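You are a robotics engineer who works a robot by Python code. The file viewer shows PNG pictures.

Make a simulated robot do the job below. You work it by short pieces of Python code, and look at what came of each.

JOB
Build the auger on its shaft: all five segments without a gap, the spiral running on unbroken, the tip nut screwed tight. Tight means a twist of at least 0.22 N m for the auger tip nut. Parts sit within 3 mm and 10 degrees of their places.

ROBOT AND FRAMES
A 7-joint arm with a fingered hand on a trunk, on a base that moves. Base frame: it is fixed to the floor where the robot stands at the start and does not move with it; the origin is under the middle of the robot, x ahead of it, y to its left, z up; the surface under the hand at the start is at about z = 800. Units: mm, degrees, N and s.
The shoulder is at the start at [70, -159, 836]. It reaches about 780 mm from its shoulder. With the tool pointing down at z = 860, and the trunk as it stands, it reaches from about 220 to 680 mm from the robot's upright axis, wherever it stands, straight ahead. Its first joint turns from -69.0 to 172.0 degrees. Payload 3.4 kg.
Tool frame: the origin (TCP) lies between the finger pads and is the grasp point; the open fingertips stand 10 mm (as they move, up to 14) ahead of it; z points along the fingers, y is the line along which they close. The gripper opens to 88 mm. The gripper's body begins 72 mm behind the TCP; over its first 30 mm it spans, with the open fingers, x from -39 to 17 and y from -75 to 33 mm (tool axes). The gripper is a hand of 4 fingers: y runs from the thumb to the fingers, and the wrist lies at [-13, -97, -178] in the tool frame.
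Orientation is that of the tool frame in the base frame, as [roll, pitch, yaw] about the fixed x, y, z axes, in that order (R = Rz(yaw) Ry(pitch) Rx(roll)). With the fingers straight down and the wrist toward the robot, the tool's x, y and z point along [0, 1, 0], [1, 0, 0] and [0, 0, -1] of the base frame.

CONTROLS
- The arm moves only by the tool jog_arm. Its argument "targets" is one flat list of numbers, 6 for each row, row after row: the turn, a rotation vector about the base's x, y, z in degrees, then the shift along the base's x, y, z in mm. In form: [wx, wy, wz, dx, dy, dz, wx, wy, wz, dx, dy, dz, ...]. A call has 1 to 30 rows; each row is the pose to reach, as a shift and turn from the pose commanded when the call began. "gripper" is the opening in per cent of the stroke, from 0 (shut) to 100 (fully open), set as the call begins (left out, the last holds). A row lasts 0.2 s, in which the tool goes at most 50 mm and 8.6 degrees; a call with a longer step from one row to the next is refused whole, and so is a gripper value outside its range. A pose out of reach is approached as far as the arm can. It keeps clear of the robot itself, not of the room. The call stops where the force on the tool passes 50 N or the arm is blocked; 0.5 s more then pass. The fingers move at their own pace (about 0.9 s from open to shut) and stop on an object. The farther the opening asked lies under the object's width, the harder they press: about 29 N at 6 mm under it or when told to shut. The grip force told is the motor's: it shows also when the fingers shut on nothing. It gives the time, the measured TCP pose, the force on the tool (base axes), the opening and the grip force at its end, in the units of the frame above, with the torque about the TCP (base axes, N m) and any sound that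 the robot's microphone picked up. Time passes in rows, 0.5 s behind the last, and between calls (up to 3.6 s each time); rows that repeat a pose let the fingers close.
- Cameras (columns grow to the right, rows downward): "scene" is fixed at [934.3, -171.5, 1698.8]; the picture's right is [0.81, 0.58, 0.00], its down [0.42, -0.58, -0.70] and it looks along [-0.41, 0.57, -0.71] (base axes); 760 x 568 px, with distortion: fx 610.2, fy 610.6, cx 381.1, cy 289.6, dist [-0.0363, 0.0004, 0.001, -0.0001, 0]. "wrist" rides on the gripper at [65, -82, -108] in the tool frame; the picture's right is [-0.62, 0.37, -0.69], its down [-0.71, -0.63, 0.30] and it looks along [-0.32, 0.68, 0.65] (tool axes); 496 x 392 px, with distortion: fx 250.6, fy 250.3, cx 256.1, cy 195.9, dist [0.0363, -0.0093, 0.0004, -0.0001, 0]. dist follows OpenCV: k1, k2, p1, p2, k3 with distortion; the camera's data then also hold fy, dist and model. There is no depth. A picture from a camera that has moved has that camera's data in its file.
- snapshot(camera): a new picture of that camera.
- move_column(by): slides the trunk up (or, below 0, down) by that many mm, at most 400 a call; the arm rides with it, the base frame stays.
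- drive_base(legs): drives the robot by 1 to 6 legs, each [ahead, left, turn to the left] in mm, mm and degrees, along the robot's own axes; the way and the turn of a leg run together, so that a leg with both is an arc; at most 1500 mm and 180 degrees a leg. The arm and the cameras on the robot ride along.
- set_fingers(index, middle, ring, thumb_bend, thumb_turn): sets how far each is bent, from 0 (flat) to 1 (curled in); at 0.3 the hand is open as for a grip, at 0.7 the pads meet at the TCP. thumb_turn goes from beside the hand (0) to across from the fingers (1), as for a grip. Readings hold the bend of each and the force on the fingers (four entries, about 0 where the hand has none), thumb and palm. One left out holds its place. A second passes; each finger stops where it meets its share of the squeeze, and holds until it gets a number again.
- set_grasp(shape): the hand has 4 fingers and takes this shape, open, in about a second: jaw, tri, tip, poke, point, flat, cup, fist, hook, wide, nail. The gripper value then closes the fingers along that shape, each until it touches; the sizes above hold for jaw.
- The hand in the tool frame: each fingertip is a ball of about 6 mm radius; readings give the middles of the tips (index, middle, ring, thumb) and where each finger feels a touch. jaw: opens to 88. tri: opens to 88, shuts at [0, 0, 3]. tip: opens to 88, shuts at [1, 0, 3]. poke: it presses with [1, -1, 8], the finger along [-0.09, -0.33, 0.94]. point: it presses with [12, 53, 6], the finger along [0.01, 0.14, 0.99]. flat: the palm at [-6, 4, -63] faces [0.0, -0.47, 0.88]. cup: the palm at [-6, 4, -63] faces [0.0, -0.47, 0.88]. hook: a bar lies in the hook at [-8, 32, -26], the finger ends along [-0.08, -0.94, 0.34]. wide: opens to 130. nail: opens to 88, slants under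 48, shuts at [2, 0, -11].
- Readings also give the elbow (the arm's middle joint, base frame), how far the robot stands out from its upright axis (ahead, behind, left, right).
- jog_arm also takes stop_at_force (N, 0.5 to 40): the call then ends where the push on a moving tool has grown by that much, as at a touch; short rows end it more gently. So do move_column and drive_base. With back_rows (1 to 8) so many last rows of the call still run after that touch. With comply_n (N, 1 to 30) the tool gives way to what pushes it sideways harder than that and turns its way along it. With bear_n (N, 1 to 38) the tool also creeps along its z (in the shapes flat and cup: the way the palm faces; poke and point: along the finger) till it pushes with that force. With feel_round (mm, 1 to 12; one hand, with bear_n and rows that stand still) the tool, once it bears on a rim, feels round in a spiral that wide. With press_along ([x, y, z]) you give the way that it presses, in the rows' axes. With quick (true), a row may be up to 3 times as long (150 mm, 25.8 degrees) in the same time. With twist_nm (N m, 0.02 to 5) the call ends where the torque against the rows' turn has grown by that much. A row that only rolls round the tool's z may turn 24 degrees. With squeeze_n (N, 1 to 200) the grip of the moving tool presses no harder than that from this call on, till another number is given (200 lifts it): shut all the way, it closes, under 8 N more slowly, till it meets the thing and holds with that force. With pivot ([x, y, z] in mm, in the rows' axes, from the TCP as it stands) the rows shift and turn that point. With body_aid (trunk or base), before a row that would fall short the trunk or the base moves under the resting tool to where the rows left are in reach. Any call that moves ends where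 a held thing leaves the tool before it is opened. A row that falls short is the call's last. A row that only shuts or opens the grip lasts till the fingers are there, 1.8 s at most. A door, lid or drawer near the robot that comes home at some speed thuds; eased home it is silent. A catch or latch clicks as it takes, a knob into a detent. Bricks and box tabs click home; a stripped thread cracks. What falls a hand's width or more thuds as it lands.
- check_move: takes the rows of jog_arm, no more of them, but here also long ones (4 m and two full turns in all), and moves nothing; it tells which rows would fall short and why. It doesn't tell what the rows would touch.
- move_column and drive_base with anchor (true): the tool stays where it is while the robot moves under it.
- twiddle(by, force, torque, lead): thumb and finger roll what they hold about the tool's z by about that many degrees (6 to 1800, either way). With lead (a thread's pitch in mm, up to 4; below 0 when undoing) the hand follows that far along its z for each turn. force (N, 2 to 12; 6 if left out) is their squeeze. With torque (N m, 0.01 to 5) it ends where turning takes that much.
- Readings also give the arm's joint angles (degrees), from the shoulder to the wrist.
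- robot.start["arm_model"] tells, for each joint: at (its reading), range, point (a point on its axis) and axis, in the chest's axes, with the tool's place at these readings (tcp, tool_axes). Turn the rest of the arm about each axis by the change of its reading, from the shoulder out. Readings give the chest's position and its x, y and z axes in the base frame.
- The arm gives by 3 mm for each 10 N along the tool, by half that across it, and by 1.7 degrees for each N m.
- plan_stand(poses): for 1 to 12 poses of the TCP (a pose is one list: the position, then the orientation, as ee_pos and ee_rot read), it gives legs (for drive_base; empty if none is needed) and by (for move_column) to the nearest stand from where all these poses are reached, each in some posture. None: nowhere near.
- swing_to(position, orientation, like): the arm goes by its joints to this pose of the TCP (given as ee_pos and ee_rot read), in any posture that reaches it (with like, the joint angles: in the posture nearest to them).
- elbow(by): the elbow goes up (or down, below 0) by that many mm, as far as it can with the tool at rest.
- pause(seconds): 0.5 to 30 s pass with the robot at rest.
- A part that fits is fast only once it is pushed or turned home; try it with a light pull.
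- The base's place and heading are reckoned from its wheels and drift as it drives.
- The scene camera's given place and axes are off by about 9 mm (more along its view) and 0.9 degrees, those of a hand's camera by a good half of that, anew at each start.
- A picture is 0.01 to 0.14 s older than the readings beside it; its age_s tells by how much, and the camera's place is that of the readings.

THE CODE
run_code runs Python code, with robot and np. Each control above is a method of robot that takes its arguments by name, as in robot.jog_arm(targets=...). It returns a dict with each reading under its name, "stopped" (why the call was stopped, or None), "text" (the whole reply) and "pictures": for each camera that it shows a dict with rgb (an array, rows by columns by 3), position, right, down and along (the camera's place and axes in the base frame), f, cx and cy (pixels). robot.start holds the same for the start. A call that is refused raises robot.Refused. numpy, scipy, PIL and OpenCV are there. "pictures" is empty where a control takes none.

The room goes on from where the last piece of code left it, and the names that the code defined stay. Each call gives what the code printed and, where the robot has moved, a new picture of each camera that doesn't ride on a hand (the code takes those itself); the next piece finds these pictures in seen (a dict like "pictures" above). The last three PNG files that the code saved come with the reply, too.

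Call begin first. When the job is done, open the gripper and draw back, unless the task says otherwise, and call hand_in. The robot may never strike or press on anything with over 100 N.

Request:
begin()

```text
The code runs in /workdir/runs/start0.
time: 0.0
ee_pos: [587.8, -141.7, 1041.2]
ee_rot: [-179.9, -0.2, 90.0]
contact_force: [-0.2, 0.3, 0.3]
ft_torque: [-0.02, -0.03, 0.02]
opening: 87.7
gripper_force: 0.1
shape: jaw
bend: [0.3, 0.3, 0.3, 0.3, 0.97]
finger forces: [0.1, 0.1, 0.0, 0.0, 0.1, 0.1]
fingertips: [[5.1, 49.3, 1.2], [-9.4, 50.0, 2.8], [-22.8, 49.7, -0.4], [0.2, -50.3, 0.9]]
joint angles: [146.0, 1.3, 7.7, 26.8, -7.8, -82.4, 2.3]
elbow: [248.6, -161.0, 1050.8]
trunk travel left (down, up): [-458.0, 382.0]
robot x, y, heading: [1.8, 1.7, 0.0]
stands out: [652.0, 225.0, 222.0, 222.0]
chest position: [0.6, -0.4, 835.6]
chest axes: [[1.0, 0.0, -0.0007], [0.0, 1.0, 0.0008], [0.0007, -0.0008, 1.0]]
at 0 s; pictures: scene
```

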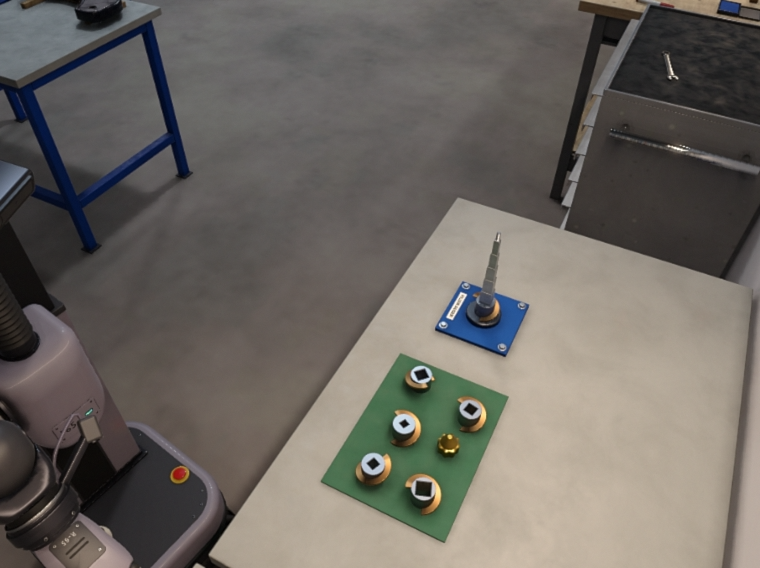

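```python
import numpy as np, cv2, pprint
from PIL import Image
print(robot.start.keys())
for k,v in robot.start.items():
    if k not in('pictures','text'): print(k, v)
p=robot.start['pictures']['scene']
print({k:v for k,v in p.items() if k!='rgb'})
def crop(p,box,s,name):
    im=Image.fromarray(p['rgb']).crop(box); im=im.resize((int(im.width*s),int(im.height*s)),Image.BICUBIC); im.save(name)
crop(p,(310,340,520,550),5,'a.png')
crop(p,(420,220,550,370),7,'b.png')
w=robot.snapshot(camera='wrist'); print(w.keys()); w=w['pictures']['wrist']
print({k:v for k,v in w.items() if k!='rgb'})
crop(w,(0,0,496,392),2,'c.png')
```

```text
dict_keys(['stopped', 'text', 'time', 'ee_pos', 'ee_rot', 'contact_force', 'ft_torque', 'opening', 'gripper_force', 'shape', 'bend', 'finger forces', 'fingertips', 'joint angles', 'elbow', 'trunk travel left (down, up)', 'robot x, y, heading', 'stands out', 'chest position', 'chest axes', 'pictures', 'arm_model'])
stopped None
time 0.0
ee_pos [587.8, -141.7, 1041.2]
ee_rot [-179.9, -0.2, 90.0]
contact_force [-0.2, 0.3, 0.3]
ft_torque [-0.02, -0.03, 0.02]
opening 87.7
gripper_force 0.1
shape jaw
bend [0.3, 0.3, 0.3, 0.3, 0.97]
finger forces [0.1, 0.1, 0.0, 0.0, 0.1, 0.1]
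fingertips [[5.1, 49.3, 1.2], [-9.4, 50.0, 2.8], [-22.8, 49.7, -0.4], [0.2, -50.3, 0.9]]
joint angles [146.0, 1.3, 7.7, 26.8, -7.8, -82.4, 2.3]
elbow [248.6, -161.0, 1050.8]
trunk travel left (down, up) [-458.0, 382.0]
robot x, y, heading [1.8, 1.7, 0.0]
stands out [652.0, 225.0, 222.0, 222.0]
chest position [0.6, -0.4, 835.6]
chest axes [[1.0, 0.0, -0.0007], [0.0, 1.0, 0.0008], [0.0007, -0.0008, 1.0]]
arm_model {'at': [146.0, 1.34, 7.7, 26.79, -7.77, -82.44, 2.28], 'range': [[-66.0, 170.0], [-23.0, 147.0], [-147.0, 147.0], [2.0, 144.0], [-164.0, 164.0], [-115.0, 115.0], [-172.0, 172.0]], 'point': [[69.4, -91.5, 0.4], [69.4, -158.1, 0.5], [116.3, -160.0, 70.0], [249.2, -160.6, 216.6], [316.7, -160.6, 287.4], [489.6, -152.7, 385.1], [522.7, -152.7, 341.2]], 'axis': [[0.0, -1.0, 0.0008], [0.8294, -0.0004, -0.5587], [0.5585, -0.0227, 0.8292], [-0.0982, 0.9908, 0.0933], [0.8698, 0.04, 0.4917], [0.032, -0.9992, 0.0246], [0.6024, -0.0003, -0.7982]], 'slides': [False, False, False, False, False, False, False], 'tcp': [586.6, -140.1, 207.3], 'tool_axes': [[-0.0002, 1.0, -0.0006], [1.0, 0.0002, 0.0008], [0.0008, -0.0006, -1.0]]}
{'position': array([ 934.3, -171.5, 1698.8]), 'right': array([0.814 , 0.5809, 0.    ]), 'down': array([ 0.4153, -0.5819, -0.6992]), 'along': array([-0.4062,  0.5692, -0.7149]), 'f': 610.2, 'cx': 381.1, 'cy': 289.6, 'fy': 610.6, 'dist': array([-0.0363,  0.0004,  0.001 , -0.0001,  0.    ]), 'model': 'radial', 'age_s': 0.053}
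dict_keys(['stopped', 'text', 'taken', 'pictures'])
{'position': array([ 506.2,  -77.4, 1150.7]), 'right': array([ 0.3688, -0.6199,  0.6926]), 'down': array([-0.6302, -0.7145, -0.3039]), 'along': array([ 0.6832, -0.3243, -0.6542]), 'f': 250.6, 'cx': 256.1, 'cy': 195.9, 'fy': 250.3, 'dist': array([ 0.0363, -0.0093,  0.0004, -0.0001,  0.    ]), 'model': 'radial', 'age_s': 0.048}
at 0 s; pictures: a.png, b.png, c.png
```

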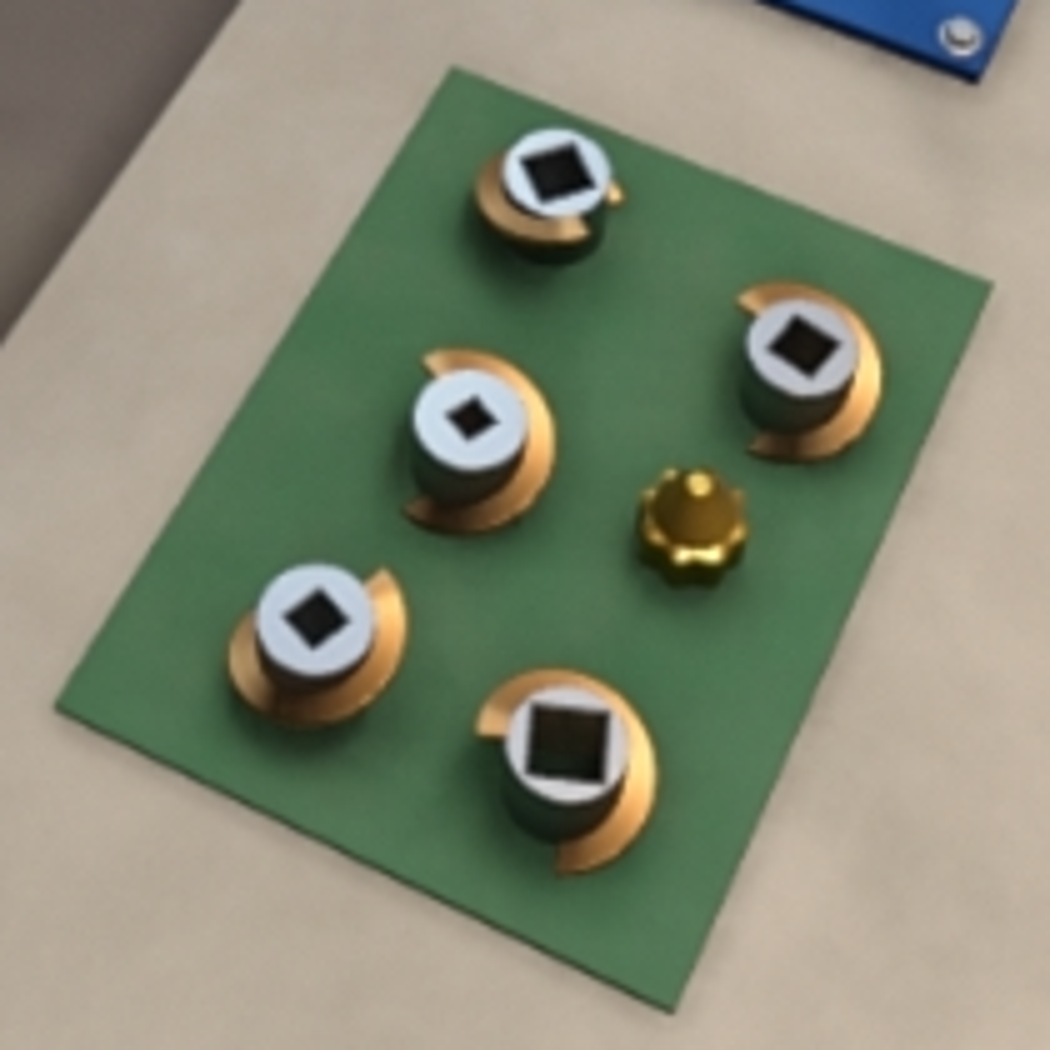

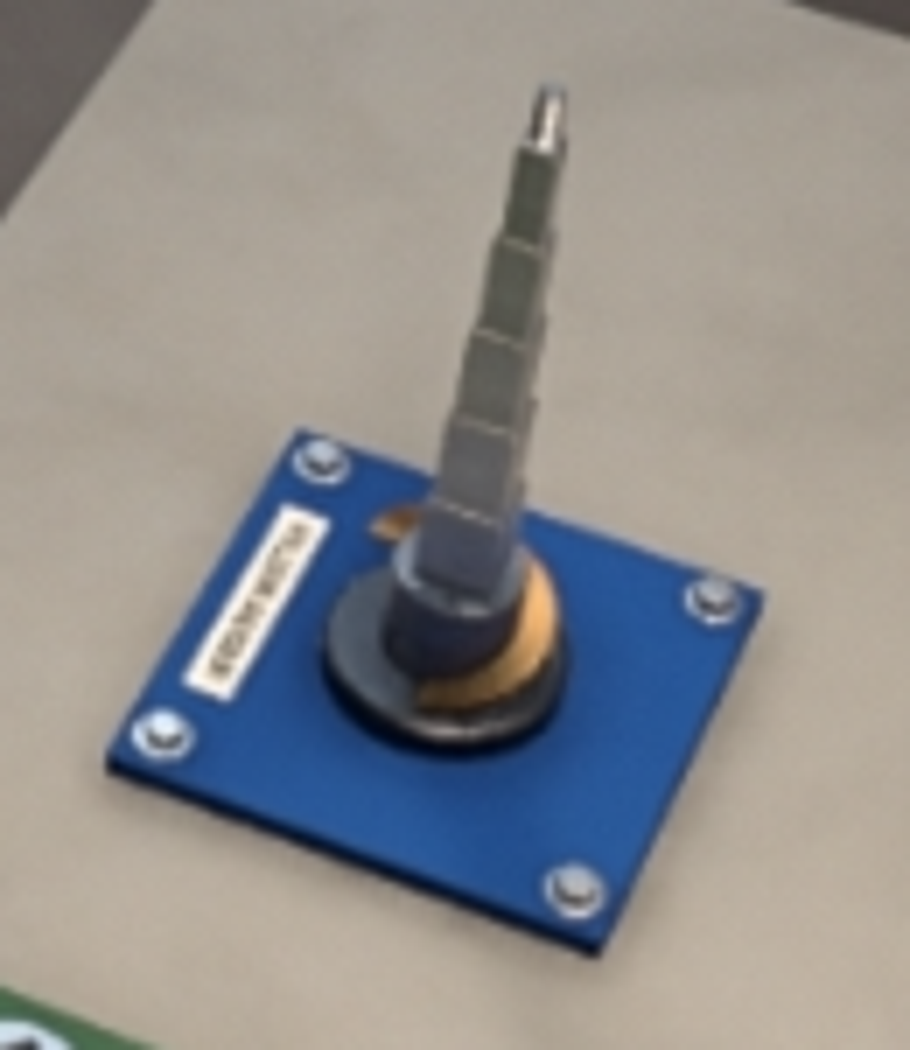

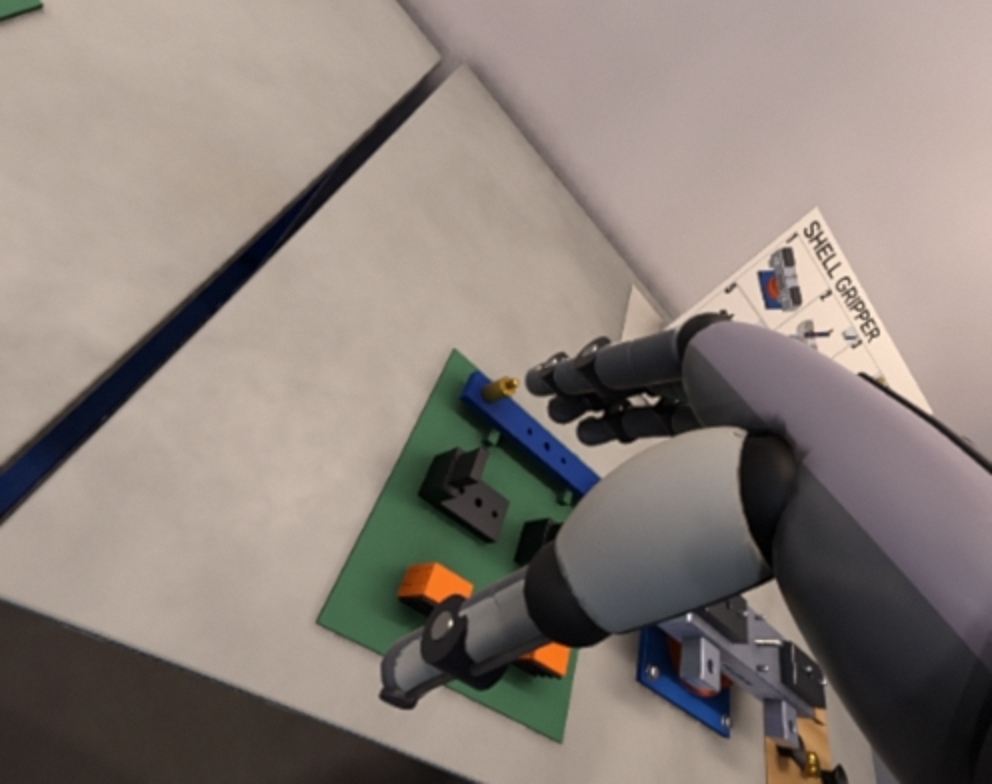

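```python
from scipy.spatial.transform import Rotation as Rot
def Kd(p): return np.array([[p['f'],0,p['cx']],[0,p.get('fy',p['f']),p['cy']],[0,0,1.]]), np.array(p['dist'],float)
def Rc(p): 
    M=np.array([p['right'],p['down'],p['along']]); u,s,vt=np.linalg.svd(M); return u@vt
def ray(p,uv):
    K,d=Kd(p); n=cv2.undistortPoints(np.array(uv,float).reshape(-1,1,2),K,d).reshape(-1,2)
    r=np.c_[n,np.ones(len(n))]@Rc(p); return r/np.linalg.norm(r,axis=1)[:,None]
def onz(p,uv,z):
    r=ray(p,uv); o=np.array(p['position']); return o+r*((z-o[2])/r[:,2])[:,None]
def proj(p,P):
    K,d=Kd(p); Q=(np.array(P,float).reshape(-1,3)-p['position'])@Rc(p).T
    return cv2.projectPoints(Q,np.zeros(3),np.zeros(3),K,d)[0].reshape(-1,2)
S0=robot.start['pictures']['scene']
np.set_printoptions(precision=1,suppress=True)
A=lambda x,y:(310+x/5-.5,340+y/5-.5)
B=lambda x,y:(420+x/7-.5,220+y/7-.5)
print('mat',onz(S0,[A(453,66),A(993,283),A(673,1012),A(55,708)],802))
print('seg tops',onz(S0,[A(557,172),A(803,346),A(470,418),A(315,618),A(567,743)],832))
print('nut',onz(S0,[A(693,530)],815))
print('plate',onz(S0,[B(300,430),B(765,595),B(598,945),B(105,755)],808))
print('base',onz(S0,[B(446,645)],815))
print('table',onz(S0,[(458,198),(752,288),(210,556)],800))
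for z in (960,980,1000,1020,1040): print(z,onz(S0,[B(552,92)],z))
```

```text
mat [[549.3 429.  802. ]
 [758.8 459.2 802. ]
 [801.3 174.4 802. ]
 [592.2 143.4 802. ]]
seg tops [[618.4 391.1 832. ]
 [724.5 378.6 832. ]
 [649.3 291.  832. ]
 [650.3 203.4 832. ]
 [736.8 214.  832. ]]
nut [[726.3 307.3 815. ]]
plate [[550.6 656.  808. ]
 [692.6 675.4 808. ]
 [712.5 534.2 808. ]
 [571.  514.7 808. ]]
base [[630.  599.2 815. ]]
table [[ 395.1  904.4  800. ]
 [1053.2 1000.   800. ]
 [ 535.5  -40.7  800. ]]
960 [[606.4 665.  960. ]]
980 [[615.3 642.4 980. ]]
1000 [[ 624.1  619.7 1000. ]]
1020 [[ 633.   597.1 1020. ]]
1040 [[ 641.9  574.4 1040. ]]
at 0 s; pictures: none, as the robot has not moved
```

```python
from scipy.optimize import least_squares
AM=robot.start['arm_model']
q_at=np.array(AM['at']); qlo,qhi=np.array(AM['range']).T
AX=np.array(AM['axis']); AX/=np.linalg.norm(AX,axis=1)[:,None]; PT=np.array(AM['point'])
TA=np.array(AM['tool_axes']).T
def rod(a,t):
    K=np.array([[0,-a[2],a[1]],[a[2],0,-a[0]],[-a[1],a[0],0]]); return np.eye(3)+np.sin(t)*K+(1-np.cos(t))*K@K
def fk(q,pts=False):
    R=np.eye(3);t=np.zeros(3);P=[]
    for i in range(7):
        P.append(R@PT[i]+t)
        r=rod(AX[i],np.radians(q[i]-q_at[i])); t=t+R@(PT[i]-r@PT[i]); R=R@r
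    if pts: return R@AM['tcp']+t,R@TA,np.array(P)
    return R@AM['tcp']+t,R@TA
def ik(p,R,q0,m=3):
    def f(q):
        a,b=fk(q); return np.r_[a-p,200*Rot.from_matrix(b@R.T).as_rotvec(),0.01*(q-q0)]
    s=least_squares(f,np.clip(q0,qlo+m+.1,qhi-m-.1),bounds=(qlo+m,qhi-m),max_nfev=60)
    return s.x,np.linalg.norm(s.fun[:6])
def Rz(a): return Rot.from_euler('z',a,degrees=True).as_matrix()
def Ry(a): return Rot.from_euler('y',a,degrees=True).as_matrix()
def Rx(a): return Rot.from_euler('x',a,degrees=True).as_matrix()
Rdown=np.array([[0,1,0],[1,0,0],[0,0,-1.]]).T
def Rg(yaw,tilt): # yaw: heading of tool y ; tilt: +x goes up
    return Rz(yaw)@Rx(tilt)@Rdown
print(Rg(0,45))
import time; t0=time.time()
for dz in (150,300):
  for tilt in (0,45):
    for P in ([480,-100,830],[480,-100,1040]):
        out=[]
        for yaw in range(-180,180,30):
            best=1e9
            for q0 in ([60,20,0,70,0,-30,0],[60,60,60,70,-60,-30,60],[60,60,-60,70,60,-30,-60]):
                q,e=ik(np.array(P)-[0,0,836+dz],Rg(yaw,tilt),np.array(q0,float)); best=min(best,e)
                if e<1:break
            if best<1: out.append(yaw)
        print(dz,tilt,P,out)
print(time.time()-t0)
r=robot.move_column(by=250); print(r['text'])
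```

```text
[[ 0.   1.   0. ]
 [ 0.7  0.   0.7]
 [ 0.7  0.  -0.7]]
150 0 [480, -100, 830] [-150, -120, -90, -60, -30, 0, 30, 60, 90, 120, 150]
150 0 [480, -100, 1040] [-120, -90, -60, -30, 0, 30, 60, 90, 120]
150 45 [480, -100, 830] [-150, -120, -90, -60, -30, 0, 30, 60, 90]
150 45 [480, -100, 1040] [-90, -60, -30, 0, 30, 60]
300 0 [480, -100, 830] [-150, -120, -90, -60, -30, 0, 30, 60, 90, 120, 150]
300 0 [480, -100, 1040] [-150, -120, -90, -60, -30, 0, 30, 60, 90, 120, 150]
300 45 [480, -100, 830] [-150, -120, -90, -60, -30, 0, 30, 60]
300 45 [480, -100, 1040] [-150, -120, -90, -60, -30, 0, 30, 60, 90]
15.707052946090698
time: 3.5
ee_pos: [588.5, -143.4, 1291.4]
ee_rot: [-179.8, -0.2, 90.0]
contact_force: [-0.3, 0.2, 0.8]
ft_torque: [-0.02, 0.0, 0.01]
opening: 87.7
gripper_force: 0.0
shape: jaw
bend: [0.3, 0.3, 0.3, 0.3, 0.97]
finger forces: [0.1, 0.0, 0.0, 0.0, 0.0, 0.0]
fingertips: [[5.1, 49.3, 1.2], [-9.4, 50.0, 2.8], [-22.8, 49.7, -0.4], [0.2, -50.3, 0.9]]
joint angles: [146.2, 1.1, 6.5, 27.2, -6.5, -82.2, 2.0]
elbow: [250.0, -158.6, 1301.2]
trunk travel left (down, up): [-708.0, 132.0]
robot x, y, heading: [1.8, 1.7, 0.0]
stands out: [652.0, 225.0, 222.0, 222.0]
chest position: [0.5, -1.5, 1085.4]
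chest axes: [[1.0, 0.0, -0.0008], [0.0, 1.0, 0.0008], [0.0008, -0.0008, 1.0]]
at 3 s; pictures: scene
```

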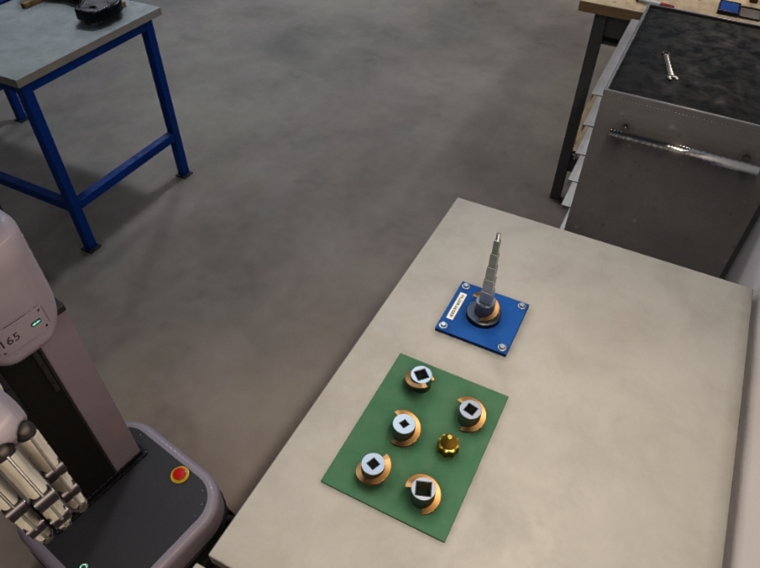

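```python
r=robot.drive_base(legs=[[0,0,8.4],[0,440,0],[200,0,0]]); print(r['text'])
w=robot.snapshot(camera='wrist')['pictures']['wrist']; crop(w,(0,0,496,392),2,'c.png')
```

```text
time: 8.4
ee_pos: [733.9, 431.9, 1290.1]
ee_rot: [-179.8, -0.2, 99.8]
contact_force: [0.4, 0.0, -0.1]
ft_torque: [-0.02, 0.01, -0.02]
opening: 87.7
gripper_force: 0.1
shape: jaw
bend: [0.3, 0.3, 0.3, 0.3, 0.97]
finger forces: [0.0, 0.1, 0.0, 0.0, 0.0, 0.0]
fingertips: [[5.1, 49.3, 1.2], [-9.4, 50.0, 2.8], [-22.8, 49.7, -0.4], [0.2, -50.3, 0.9]]
joint angles: [146.0, 1.1, 6.5, 26.7, -6.5, -82.5, 2.0]
elbow: [405.4, 358.4, 1300.7]
trunk travel left (down, up): [-708.0, 132.0]
robot x, y, heading: [128.5, 470.0, 9.9]
stands out: [653.0, 242.0, 251.0, 262.0]
chest position: [132.3, 470.9, 1084.9]
chest axes: [[0.9858, 0.1681, -0.0017], [-0.1681, 0.9858, 0.0008], [0.0018, -0.0005, 1.0]]
at 8 s; pictures: scene, c.png
```

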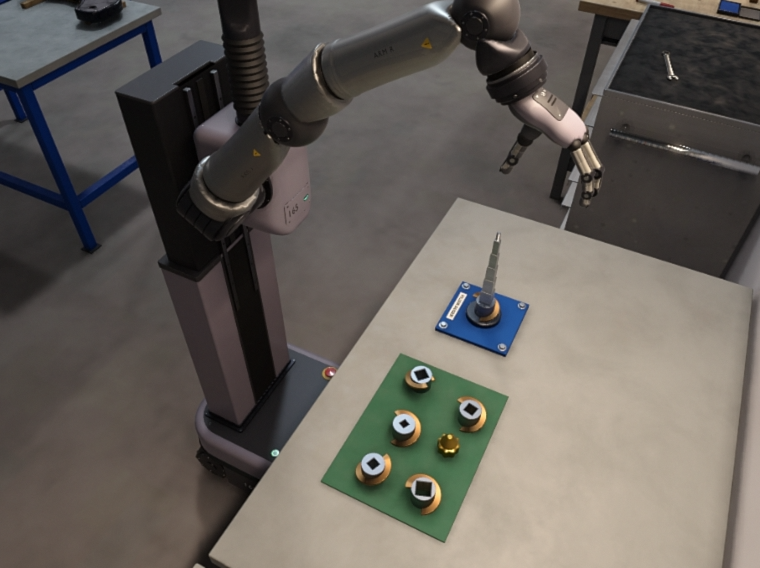

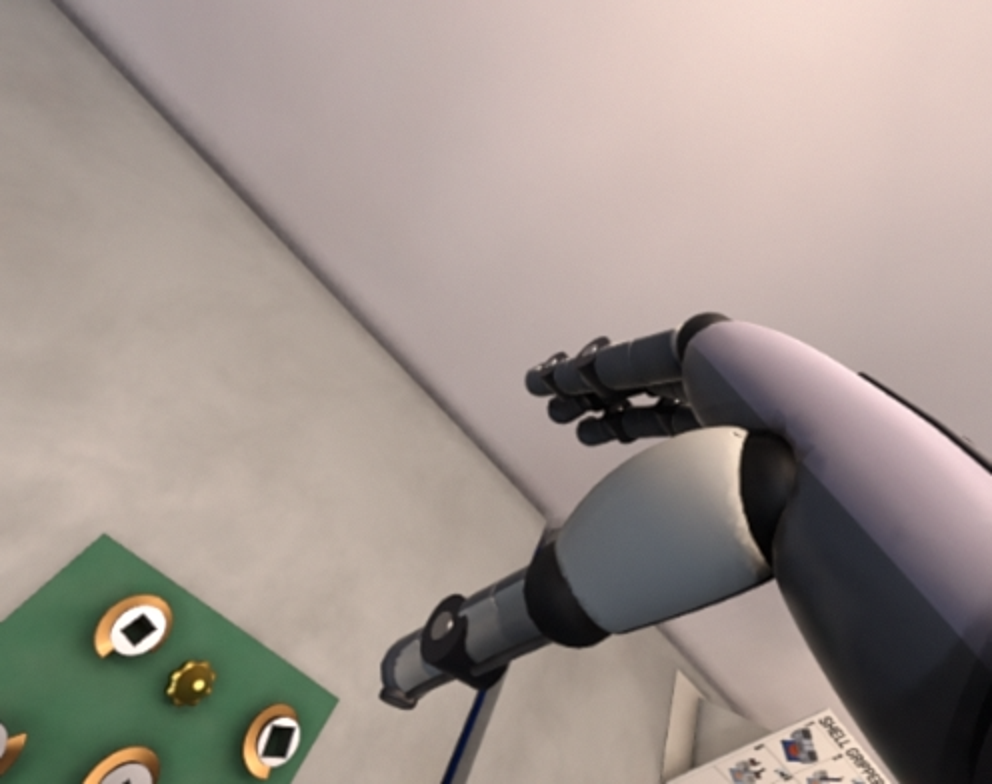

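```python
ST={'r':r}
def cur(r=None):
    r=r or ST['r']; return np.array(r['ee_pos'],float),Rot.from_euler('xyz',r['ee_rot'],degrees=True).as_matrix()
def brief(r):
    ks=['ee_pos','ee_rot','contact_force','ft_torque','opening','gripper_force','stopped']
    print(' | '.join(f"{k[:9]} {r.get(k)}" for k in ks), '| q',r.get('joint angles'))
    for l in r['text'].split('\n'):
        if l.split(':')[0] not in r and not l.startswith('at '): print('   >>',l)
    for k in r:
        if 'sound' in k or 'heard' in k: print('   >>',k,r[k])
def jog(rows,show=True,**kw):
    r=robot.jog_arm(targets=[float(x) for x in np.array(rows).ravel()],**kw); ST['r']=r
    if show: brief(r)
    return r
def rows_to(p,R,vs=30,vr=6,p0=None,R0=None,hold=0):
    if p0 is None: p0,R0=cur()
    d=np.array(p,float)-p0; w=np.degrees(Rot.from_matrix(R@R0.T).as_rotvec())
    n=int(max(1,np.ceil(np.linalg.norm(d)/vs),np.ceil(np.linalg.norm(w)/vr)))
    return [np.r_[w,d]*(i+1)/n for i in range(n)]+[np.r_[w,d]]*hold
def goto(p,R=None,vs=30,vr=6,show=True,hold=1,**kw):
    if R is None: R=cur()[1]
    for it in range(6):
        rows=rows_to(p,R,vs,vr,hold=hold)
        r=jog(rows[:30],show=show and len(rows)<=30,**kw)
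        if r['stopped'] or len(rows)<=30:
            if r['stopped'] and not(show and len(rows)<=30): brief(r)
            return r
def chk(p,R):
    p0,R0=cur(); rows=rows_to(p,R,60,12)[:30]
    return robot.check_move(targets=[float(x) for x in np.array(rows).ravel()])['text']
# nominal wrist camera in the tool frame
p0,R0=cur(); CP=R0.T@(w['position']-p0); CR=Rc(w)@R0; print(CP,np.round(CR,3).tolist())
def lookpose(T,R,dist,uv=(170,150)):
    d=np.array([(uv[0]-256.1)/250.6,(uv[1]-195.9)/250.3,1]); d/=np.linalg.norm(d)
    return np.array(T,float)-R@(CR.T@d*dist+CP)
V={}
def snap(name,s=2,save=None):
    x=robot.snapshot(camera='wrist')['pictures']['wrist']; x['tcp'],x['R']=cur(); x['tips']=np.array(ST['r']['fingertips']); V[name]=x
    if save: crop(x,(0,0,496,392),s,save)
    return x
R=Rg(10,0)@Rx(-25)
P=lookpose([675,300,820],R,330,(150,170)); print(P,R[:,2]); print(chk(P,R))
```

```text
[  64.3  -81.8 -110.1] [[-0.619, 0.366, -0.695], [-0.714, -0.631, 0.304], [-0.327, 0.684, 0.652]]
[529.9 206.4 929.6] [ 0.4  0.1 -0.9]
would fall short: row 7, 8 (row 7: joint 4 at its end (1 is at the shoulder); short by 27.0 mm and 2.0 degrees; the last pose is in reach with the trunk moved by 50.0 mm; with body_aid the robot looks for a place from which the rows are in reach)
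fingertips at the last pose, as now bent (base frame): [[572.0, 220.0, 950.0], [576.0, 206.0, 950.0], [577.0, 192.0, 953.0], [484.0, 199.0, 909.0]]
at 8 s; pictures: scene
```

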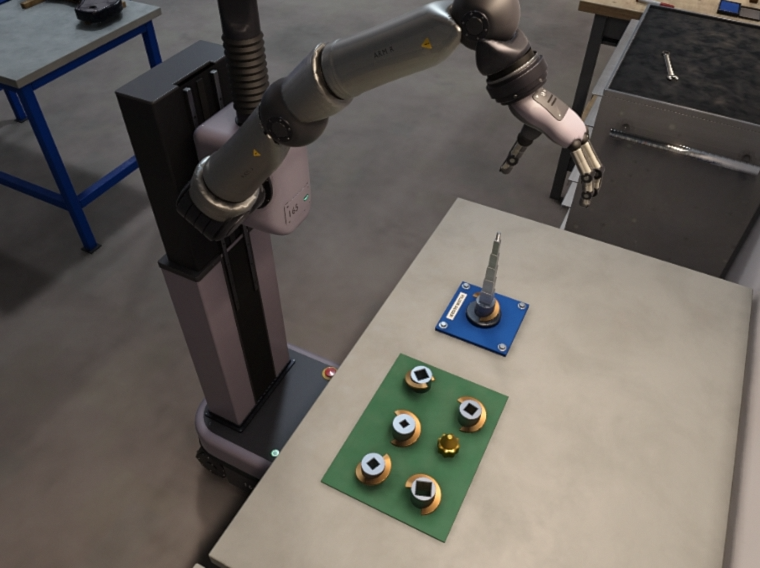

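```python
R=Rg(10,0)@Rx(20)
P=lookpose([675,300,820],R,300,(150,170)); print(P,R[:,2]); t=chk(P,R); print(t)
if 'would fall short' not in t:
    goto(P,R); snap('m0',2,'c.png')
```

```text
[658.7 229.3 980.9] [-0.3 -0.1 -0.9]
every row is in reach
fingertips at the last pose, as now bent (base frame): [[701.0, 242.0, 964.0], [704.0, 229.0, 963.0], [707.0, 215.0, 966.0], [610.0, 222.0, 999.0]]
ee_pos [656.5, 227.9, 985.7] | ee_rot [-160.1, 0.2, 99.9] | contact_f [-0.3, -0.2, -0.2] | ft_torque [-0.01, 0.0, 0.02] | opening 87.7 | gripper_f 0.2 | stopped None | q [158.7, 25.2, -11.7, 94.2, -17.1, -43.4, -13.0]
at 12 s; pictures: scene, c.png
```

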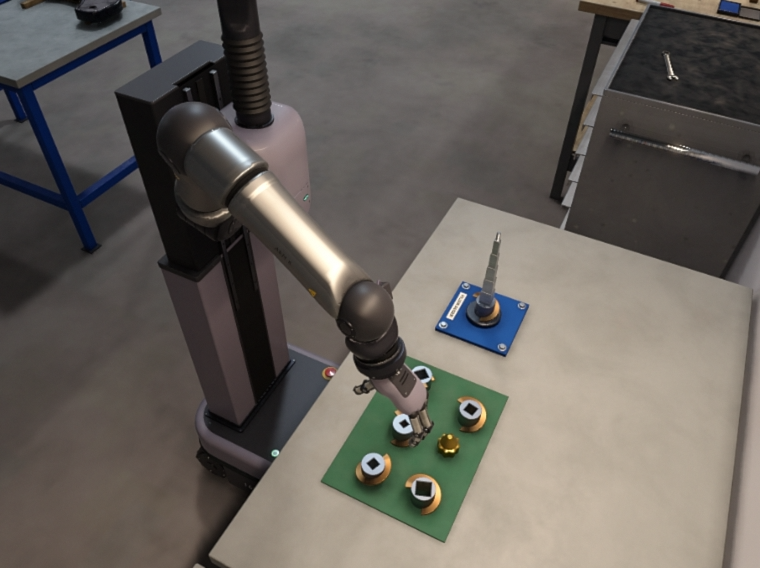

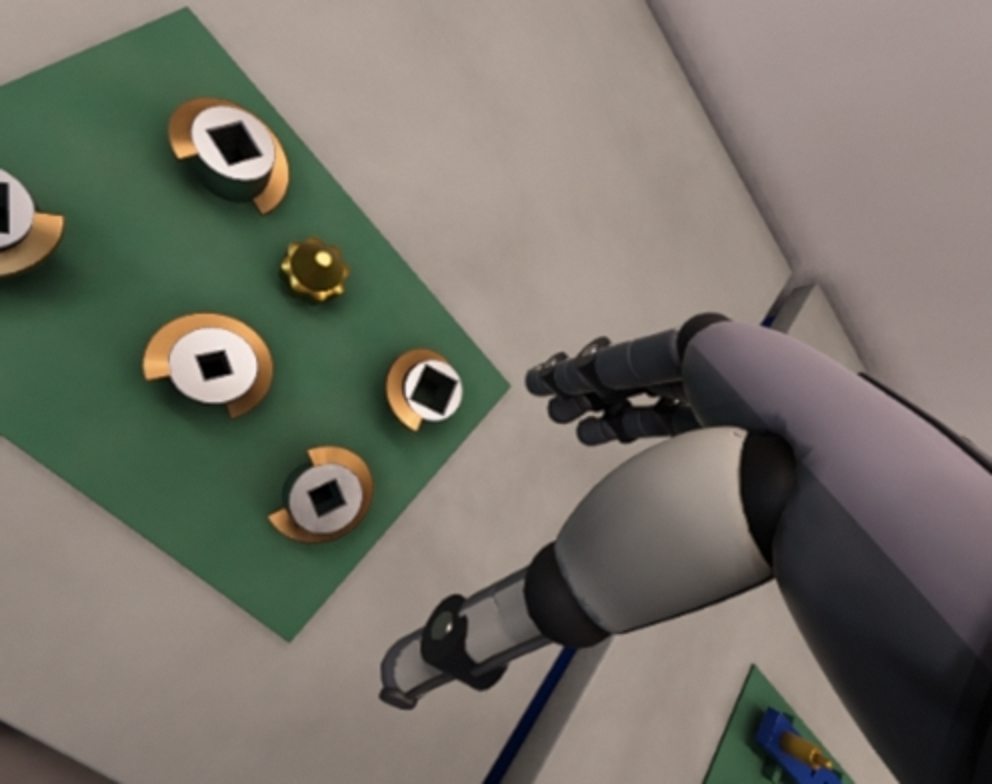

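```python
def view(name,T,R,dist,uv=(170,150),zmin=885):
    P=lookpose(T,R,dist,uv)
    tips=P+np.array(ST['r']['fingertips'])@R.T
    if tips[:,2].min()<zmin: print(name,'too low',P); return False
    t=chk(P,R)
    if 'would fall short' in t: print(name,P,t[:200]); return False
    goto(P,R,show=False,hold=2); r=robot.pause(seconds=0.5); ST['r']=r; print(name,P,end=' '); brief(r); snap(name); return True
def sheet(names,fn,cols=2,s=1.5):
    ims=[cv2.resize(V[n]['rgb'],None,fx=s,fy=s,interpolation=cv2.INTER_CUBIC) for n in names if n in V]
    while len(ims)%cols: ims.append(ims[0]*0)
    Image.fromarray(np.vstack([np.hstack(ims[i:i+cols]) for i in range(0,len(ims),cols)])).save(fn)
view('m1',[695,215,820],Rg(10,0)@Rx(20),225,(160,170))
view('m2',[675,330,820],Rg(10,0)@Rx(20),240,(160,170))
view('m3',[675,300,820],Rg(-40,0)@Rx(10),280,(160,170))
view('m4',[675,300,820],Rg(-80,0)@Rx(5),280,(160,170))
sheet(['m1','m2','m3','m4'],'c.png')
```

```text
m1 [688.9 152.  906.4] ee_pos [688.9, 151.7, 901.9] | ee_rot [-159.9, 0.1, 99.9] | contact_f [-0.2, 0.1, -0.6] | ft_torque [0.01, 0.01, 0.01] | opening 87.7 | gripper_f 0.2 | stopped None | q [143.0, 37.3, -10.2, 79.8, -18.8, -40.2, -22.6]
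m2 [665.1 266.5 920.9] ee_pos [666.2, 268.1, 922.1] | ee_rot [-160.1, 0.1, 99.9] | contact_f [0.0, 0.0, -0.4] | ft_torque [-0.02, 0.01, -0.04] | opening 87.7 | gripper_f 0.1 | stopped None | q [149.3, 22.0, -8.4, 97.3, -15.4, -32.6, -9.3]
m3 [594.6 288.9 952.2] ee_pos [593.2, 292.4, 951.9] | ee_rot [-170.1, -0.2, 50.3] | contact_f [-0.5, -0.1, 0.4] | ft_torque [-0.01, 0.0, -0.03] | opening 87.7 | gripper_f 0.0 | stopped None | q [161.3, -13.9, -18.8, 125.0, 6.4, -19.0, 33.1]
m4 [604.3 354.4 947. ] ee_pos [603.9, 355.1, 948.1] | ee_rot [-174.8, -0.1, 10.2] | contact_f [0.0, -0.3, 0.7] | ft_torque [0.0, 0.01, 0.02] | opening 87.7 | gripper_f 0.2 | stopped None | q [155.3, -8.8, 2.3, 111.2, -32.3, -51.4, 117.3]
at 22 s; pictures: scene, c.png
```

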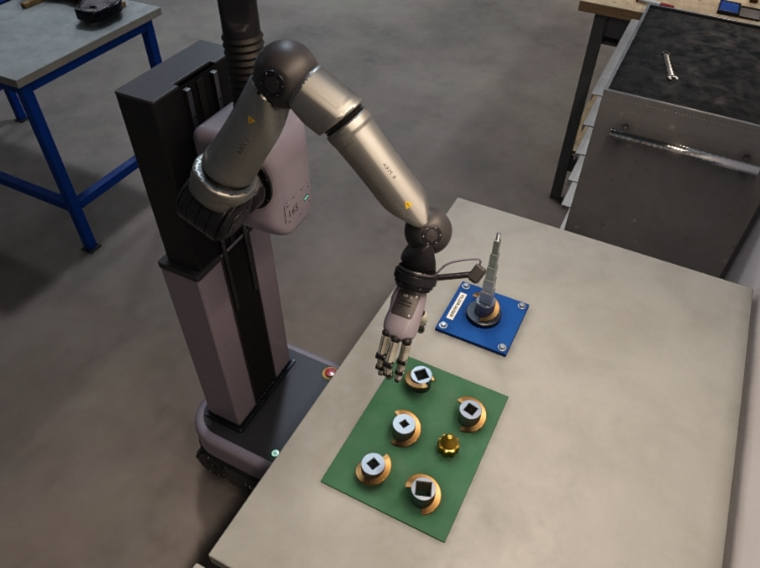

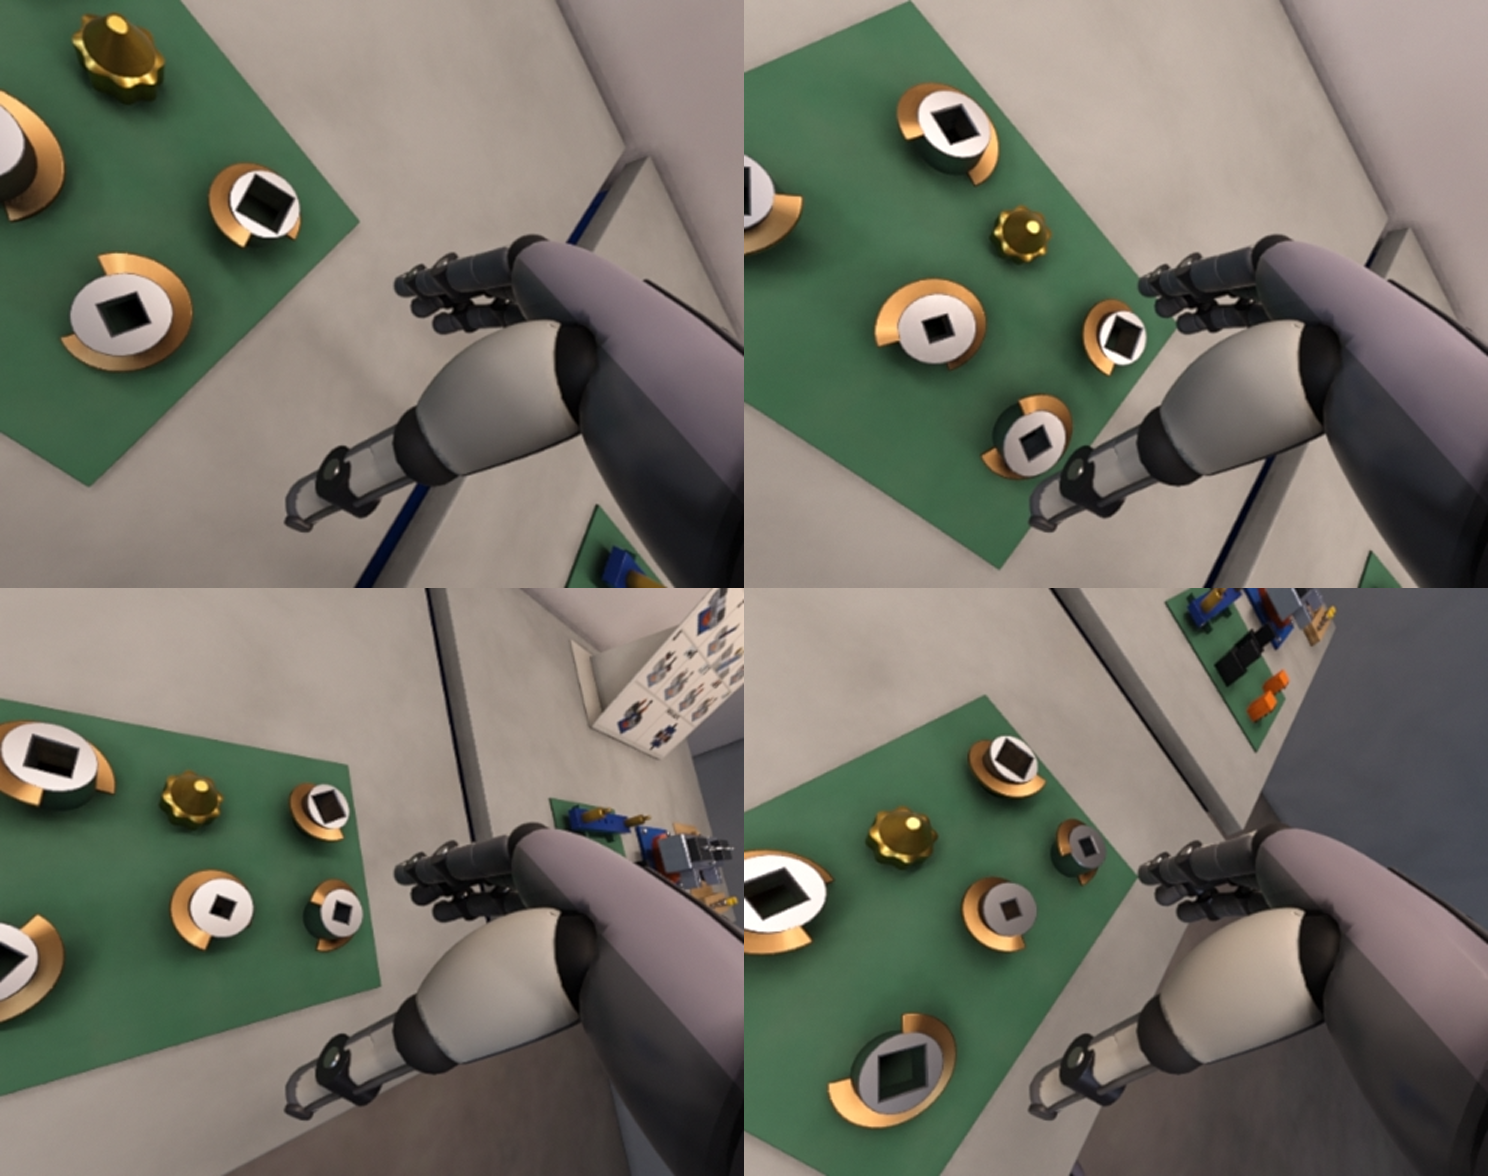

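```python
SH=np.array([631.,599.])
g=np.mgrid[-39:21:15,-57:63:17,-109:10:17].reshape(3,-1).T
HP=np.vstack([np.c_[g,np.zeros(len(g))],[[65,-82,-108,30],[30,-75,-130,25],[-13,-97,-178,55],[-10,-60,-130,45],[-13,-140,-235,50]]])
def clear(P,R):
    Q=P+HP[:,:3]@R.T
    d=np.hypot(np.linalg.norm(Q[:,:2]-SH,axis=1),np.maximum(0,Q[:,2]-1025))-HP[:,3]
    return d.min(),(Q[:,2]-HP[:,3]).min()
def pathclear(P,R):
    p0,R0=cur(); c=[clear(p0+x[3:],Rot.from_rotvec(np.radians(x[:3])).as_matrix()@R0) for x in rows_to(P,R,10,3)]
    return np.min(c,axis=0)
for yaw,tilt,T,d,uv in [(-50,45,[631,599,920],260,(150,150)),(-20,45,[631,599,920],260,(150,150)),(10,30,[631,599,920],260,(150,150)),(-80,45,[631,599,920],260,(150,150))]:
    R=Rg(yaw,tilt); P=lookpose(T,R,d,uv); print(yaw,tilt,P,R[:,2],P+R@CP,clear(P,R),pathclear(P,R))
R=Rg(-50,45); P=lookpose([631,599,920],R,260,(150,150))
if pathclear(P,R)[0]>50:
    view('s1',[631,599,920],R,260,(150,150)); crop(V['s1'],(0,0,496,392),2.5,'c.png')
```

```text
-50 45 [488.2 571.1 934.3] [ 0.5  0.5 -0.7] [ 410.9  612.9 1057.6] (np.float64(128.2773070274172), np.float64(911.6999260791276)) [ 91.2 911.7]
-20 45 [521.3 503.5 934.3] [ 0.2  0.7 -0.7] [ 433.4  501.  1057.6] (np.float64(128.27730702741715), np.float64(911.6999260791276)) [114.5 911.7]
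10 30 [582.4 469.3 966.8] [-0.1  0.5 -0.9] [ 501.7  455.7 1094.3] (np.float64(117.85263631289965), np.float64(953.3480202832271)) [117.4 943.9]
-80 45 [493.4 646.2 934.3] [ 0.7  0.1 -0.7] [ 447.3  721.1 1057.6] (np.float64(128.2773070274172), np.float64(911.6999260791276)) [ 57.2 911.7]
s1 [488.2 571.1 934.3] would fall short: row 3, 4, 5 (row 3: joint 1, 7 at its end (1 is at the shoulder); short by 11.0 mm and 3.0 degrees; another posture of the arm reaches the last pose; with body_aid the robot looks fo
Traceback (most recent call last):
  File "code8", line 16, in <module>
    view('s1',[631,599,920],R,260,(150,150)); crop(V['s1'],(0,0,496,392),2.5,'c.png')
                                                   ~^^^^^^
KeyError: 's1'
at 22 s; pictures: scene
```

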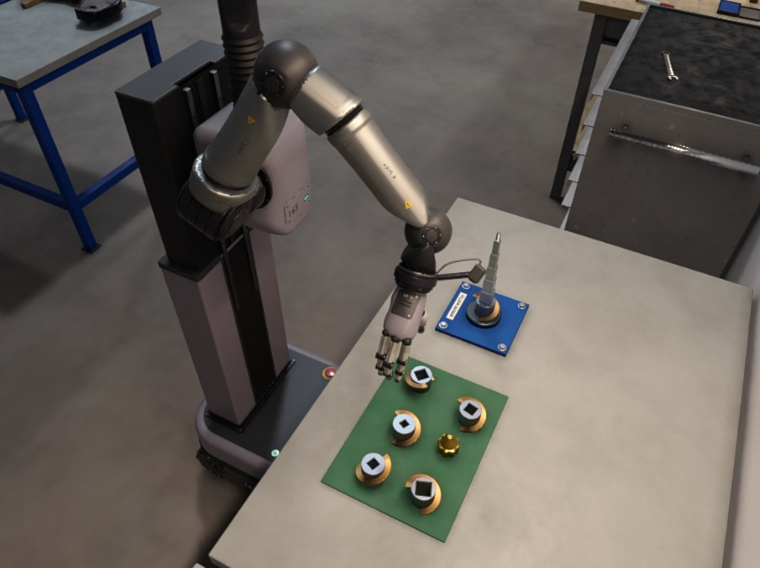

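```python
def chest(r=None):
    r=r or ST['r']; return np.array(r['chest position']),np.array(r['chest axes']).T
def ikw(P,R,q0,dz=0):
    c,C=chest(); return ik(C.T@(np.array(P)-c-[0,0,dz]),C.T@R,np.array(q0,float))
def elb(q,dz=0):
    c,C=chest(); return C@fk(q,True)[2][3]+c+[0,0,dz]
print(chest()[0],ST['r']['elbow'],elb(ST['r']['joint angles']))
for q0 in ([70,50,0,70,0,-30,0],[100,60,30,70,-30,-30,0]):
  print('seed',q0)
  for P in ([631,599,850],[631,599,1040],[737,214,825],[618,391,825]):
    for yaw in (-80,-50,-20,10,40):
        q,e=ikw(P,Rg(yaw,45),q0); print(P,yaw,q.round(),round(e,1),elb(q).round())
```

```text
[ 130.4  473.1 1084.9] [356.8, 393.5, 1325.2] [ 357.4  396.  1324.2]
seed [70, 50, 0, 70, 0, -30, 0]
[631, 599, 850] -80 [109. -11.  48.  90.  77.  91.  25.] 0.0 [ 471.  446. 1156.]
[631, 599, 850] -50 [115.   0.  44. 111.  51.  75.  20.] 0.0 [ 481.  391. 1185.]
[631, 599, 850] -20 [114.  19.  40. 118.  20.  55.   5.] 0.0 [ 490.  300. 1176.]
[631, 599, 850] 10 [112.  32.  40. 110.  -4.  20.  -5.] 0.0 [ 482.  238. 1155.]
[631, 599, 850] 40 [101.  34.  52.  89.  -4. -21. -30.] 0.0 [ 488.  233. 1114.]
[631, 599, 1040] -80 [138.  -6.  56.  94.  96.  92.   7.] 0.0 [ 412.  413. 1278.]
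[631, 599, 1040] -50 [145.   8.  52. 114.  78.  69.  -3.] 0.0 [ 401.  341. 1304.]
[631, 599, 1040] -20 [162.   3.  28. 122.  52.  21.   7.] 0.0 [ 334.  346. 1344.]
[631, 599, 1040] 10 [151.  23.  29. 113.   9.  -1.   9.] 0.0 [ 390.  258. 1302.]
[631, 599, 1040] 40 [130.  34.  47.  93.  -5. -34.  -8.] 0.0 [ 446.  228. 1227.]
[737, 214, 825] -80 [124.  35.   6. 106.  37.  54.  25.] 0.0 [ 456.  210. 1193.]
[737, 214, 825] -50 [130.  61.   8. 104.   4.  33.   4.] 0.0 [ 389.  110. 1153.]
[737, 214, 825] -20 [113.  76.  34.  88. -11.  -6. -16.] 0.0 [ 353.   79. 1096.]
[737, 214, 825] 10 [ 98.  61.  39.  56.  11. -50. -46.] 0.0 [ 414.  121. 1084.]
[737, 214, 825] 40 [ 79.  40.  35.  11.  23. -89. -57.] 26.1 [ 466.  198. 1021.]
[618, 391, 825] -80 [119.  13.  26. 126.  56.  80.  42.] 0.0 [ 483.  320. 1198.]
[618, 391, 825] -50 [115.  47.  27. 135.  13.  76.  11.] 0.0 [ 448.  168. 1147.]
[618, 391, 825] -20 [124.  68.  19. 130.  -7.  37. -13.] 0.0 [ 375.   94. 1125.]
[618, 391, 825] 10 [118.  74.  30. 113. -20.  -5. -21.] 0.0 [ 360.   83. 1105.]
[618, 391, 825] 40 [105.  62.  42.  91.  -7. -41. -46.] 0.0 [ 410.  118. 1104.]
seed [100, 60, 30, 70, -30, -30, 0]
[631, 599, 850] -80 [107.  -9.  51.  90.  73.  94.  24.] 0.0 [ 477.  438. 1146.]
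[631, 599, 850] -50 [107.   8.  51. 111.  44.  83.  12.] 0.0 [ 498.  359. 1149.]
[631, 599, 850] -20 [112.  22.  43. 118.  20.  56.   1.] 0.0 [ 492.  289. 1165.]
[631, 599, 850] 10 [113.  30.  38. 110.  -9.  20.   2.] 0.0 [ 482.  246. 1164.]
[631, 599, 850] 40 [ 94.  38.  62.  89. -25. -22. -13.] 0.0 [ 484.  220. 1090.]
[631, 599, 1040] -80 [156. -20.  37.  91. -56. -70. 169.] 24.7 [ 331.  460. 1310.]
[631, 599, 1040] -50 [167. -17.  32. 111. -72. -37. 169.] 10.1 [ 291.  436. 1337.]
[631, 599, 1040] -20 [167.  -6.  23. 122.  35.  14.  31.] 0.0 [ 306.  386. 1348.]
[631, 599, 1040] 10 [151.  23.  29. 113.  -6.  -1.  25.] 0.0 [ 390.  258. 1302.]
[631, 599, 1040] 40 [122.  38.  58.  93. -22. -35.   5.] 0.0 [ 455.  212. 1199.]
[737, 214, 825] -80 [117.  53.  25. 106.  31.  64.   7.] 0.0 [ 429.  144. 1144.]
[737, 214, 825] -50 [129.  64.  11. 104.   5.  34.  -1.] 0.0 [ 383.  103. 1144.]
[737, 214, 825] -20 [108.  78.  41.  88. -28.  -7.  -1.] 0.0 [ 350.   77. 1089.]
[737, 214, 825] 10 [ 89.  65.  57.  56.  -3. -49. -40.] 0.0 [ 404.  113. 1068.]
[737, 214, 825] 40 [ 79.  41.  41.  11.  16. -89. -57.] 26.1 [ 466.  198. 1021.]
[618, 391, 825] -80 [111.  27.  36. 126.  48.  92.  33.] 0.0 [ 489.  263. 1156.]
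[618, 391, 825] -50 [112.  51.  31. 135.  12.  77.   7.] 0.0 [ 441.  155. 1131.]
[618, 391, 825] -20 [125.  68.  18. 130.  -8.  37. -12.] 0.0 [ 376.   96. 1128.]
[618, 391, 825] 10 [114.  76.  35. 113. -37.  -6.  -5.] 0.0 [ 357.   81. 1098.]
[618, 391, 825] 40 [ 97.  66.  54.  91. -17. -42. -39.] 0.0 [ 402.  110. 1085.]
at 22 s; pictures: none, as the robot has not moved
```

```python
goto([620,380,960],Rg(0,25))
for n,yaw,tilt,T,d,uv in [('s1',10,45,[631,599,915],250,(150,150)),('s2',-20,45,[631,599,915],240,(150,150)),('s3',-50,45,[631,599,915],230,(150,150))]:
    R=Rg(yaw,tilt); P=lookpose(T,R,d,uv); c=pathclear(P,R); print(c)
    if c[0]>50 and c[1]>870: view(n,T,R,d,uv)
sheet(['s1','s2','s3'],'c.png')
```

```text
ee_pos [622.2, 376.8, 960.8] | ee_rot [179.9, -25.2, 90.0] | contact_f [0.2, 1.1, -0.3] | ft_torque [0.01, 0.0, 0.01] | opening 87.7 | gripper_f 0.0 | stopped None | q [165.1, 14.7, -12.1, 127.8, -84.6, 15.0, 88.4]
[121.9 901.4]
s1 [588.5 468.5 924. ] ee_pos [587.3, 470.7, 923.2] | ee_rot [-179.5, -44.8, 99.1] | contact_f [-0.6, -1.0, 1.0] | ft_torque [-0.01, 0.0, 0.03] | opening 87.7 | gripper_f 0.1 | stopped None | q [151.0, 20.4, -3.3, 130.5, -67.7, 32.6, 71.0]
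[114.3 896.1]
s2 [536.5 511.  918.7] would fall short: row 2, 3 (row 2: joint 4 at its end (1 is at the shoulder); short by 8.0 mm and 3.0 degrees; the last pose is in reach with the trunk moved by 100.0 mm; with body_aid the robot looks
[101.4 890.8]
s3 [513.6 569.5 913.4] would fall short: row 2, 3, 4, 5 (row 2: joint 4 at its end (1 is at the shoulder); short by 8.0 mm and 4.0 degrees; another posture of the arm reaches the last pose; with body_aid the robot looks for
at 28 s; pictures: scene, c.png
```

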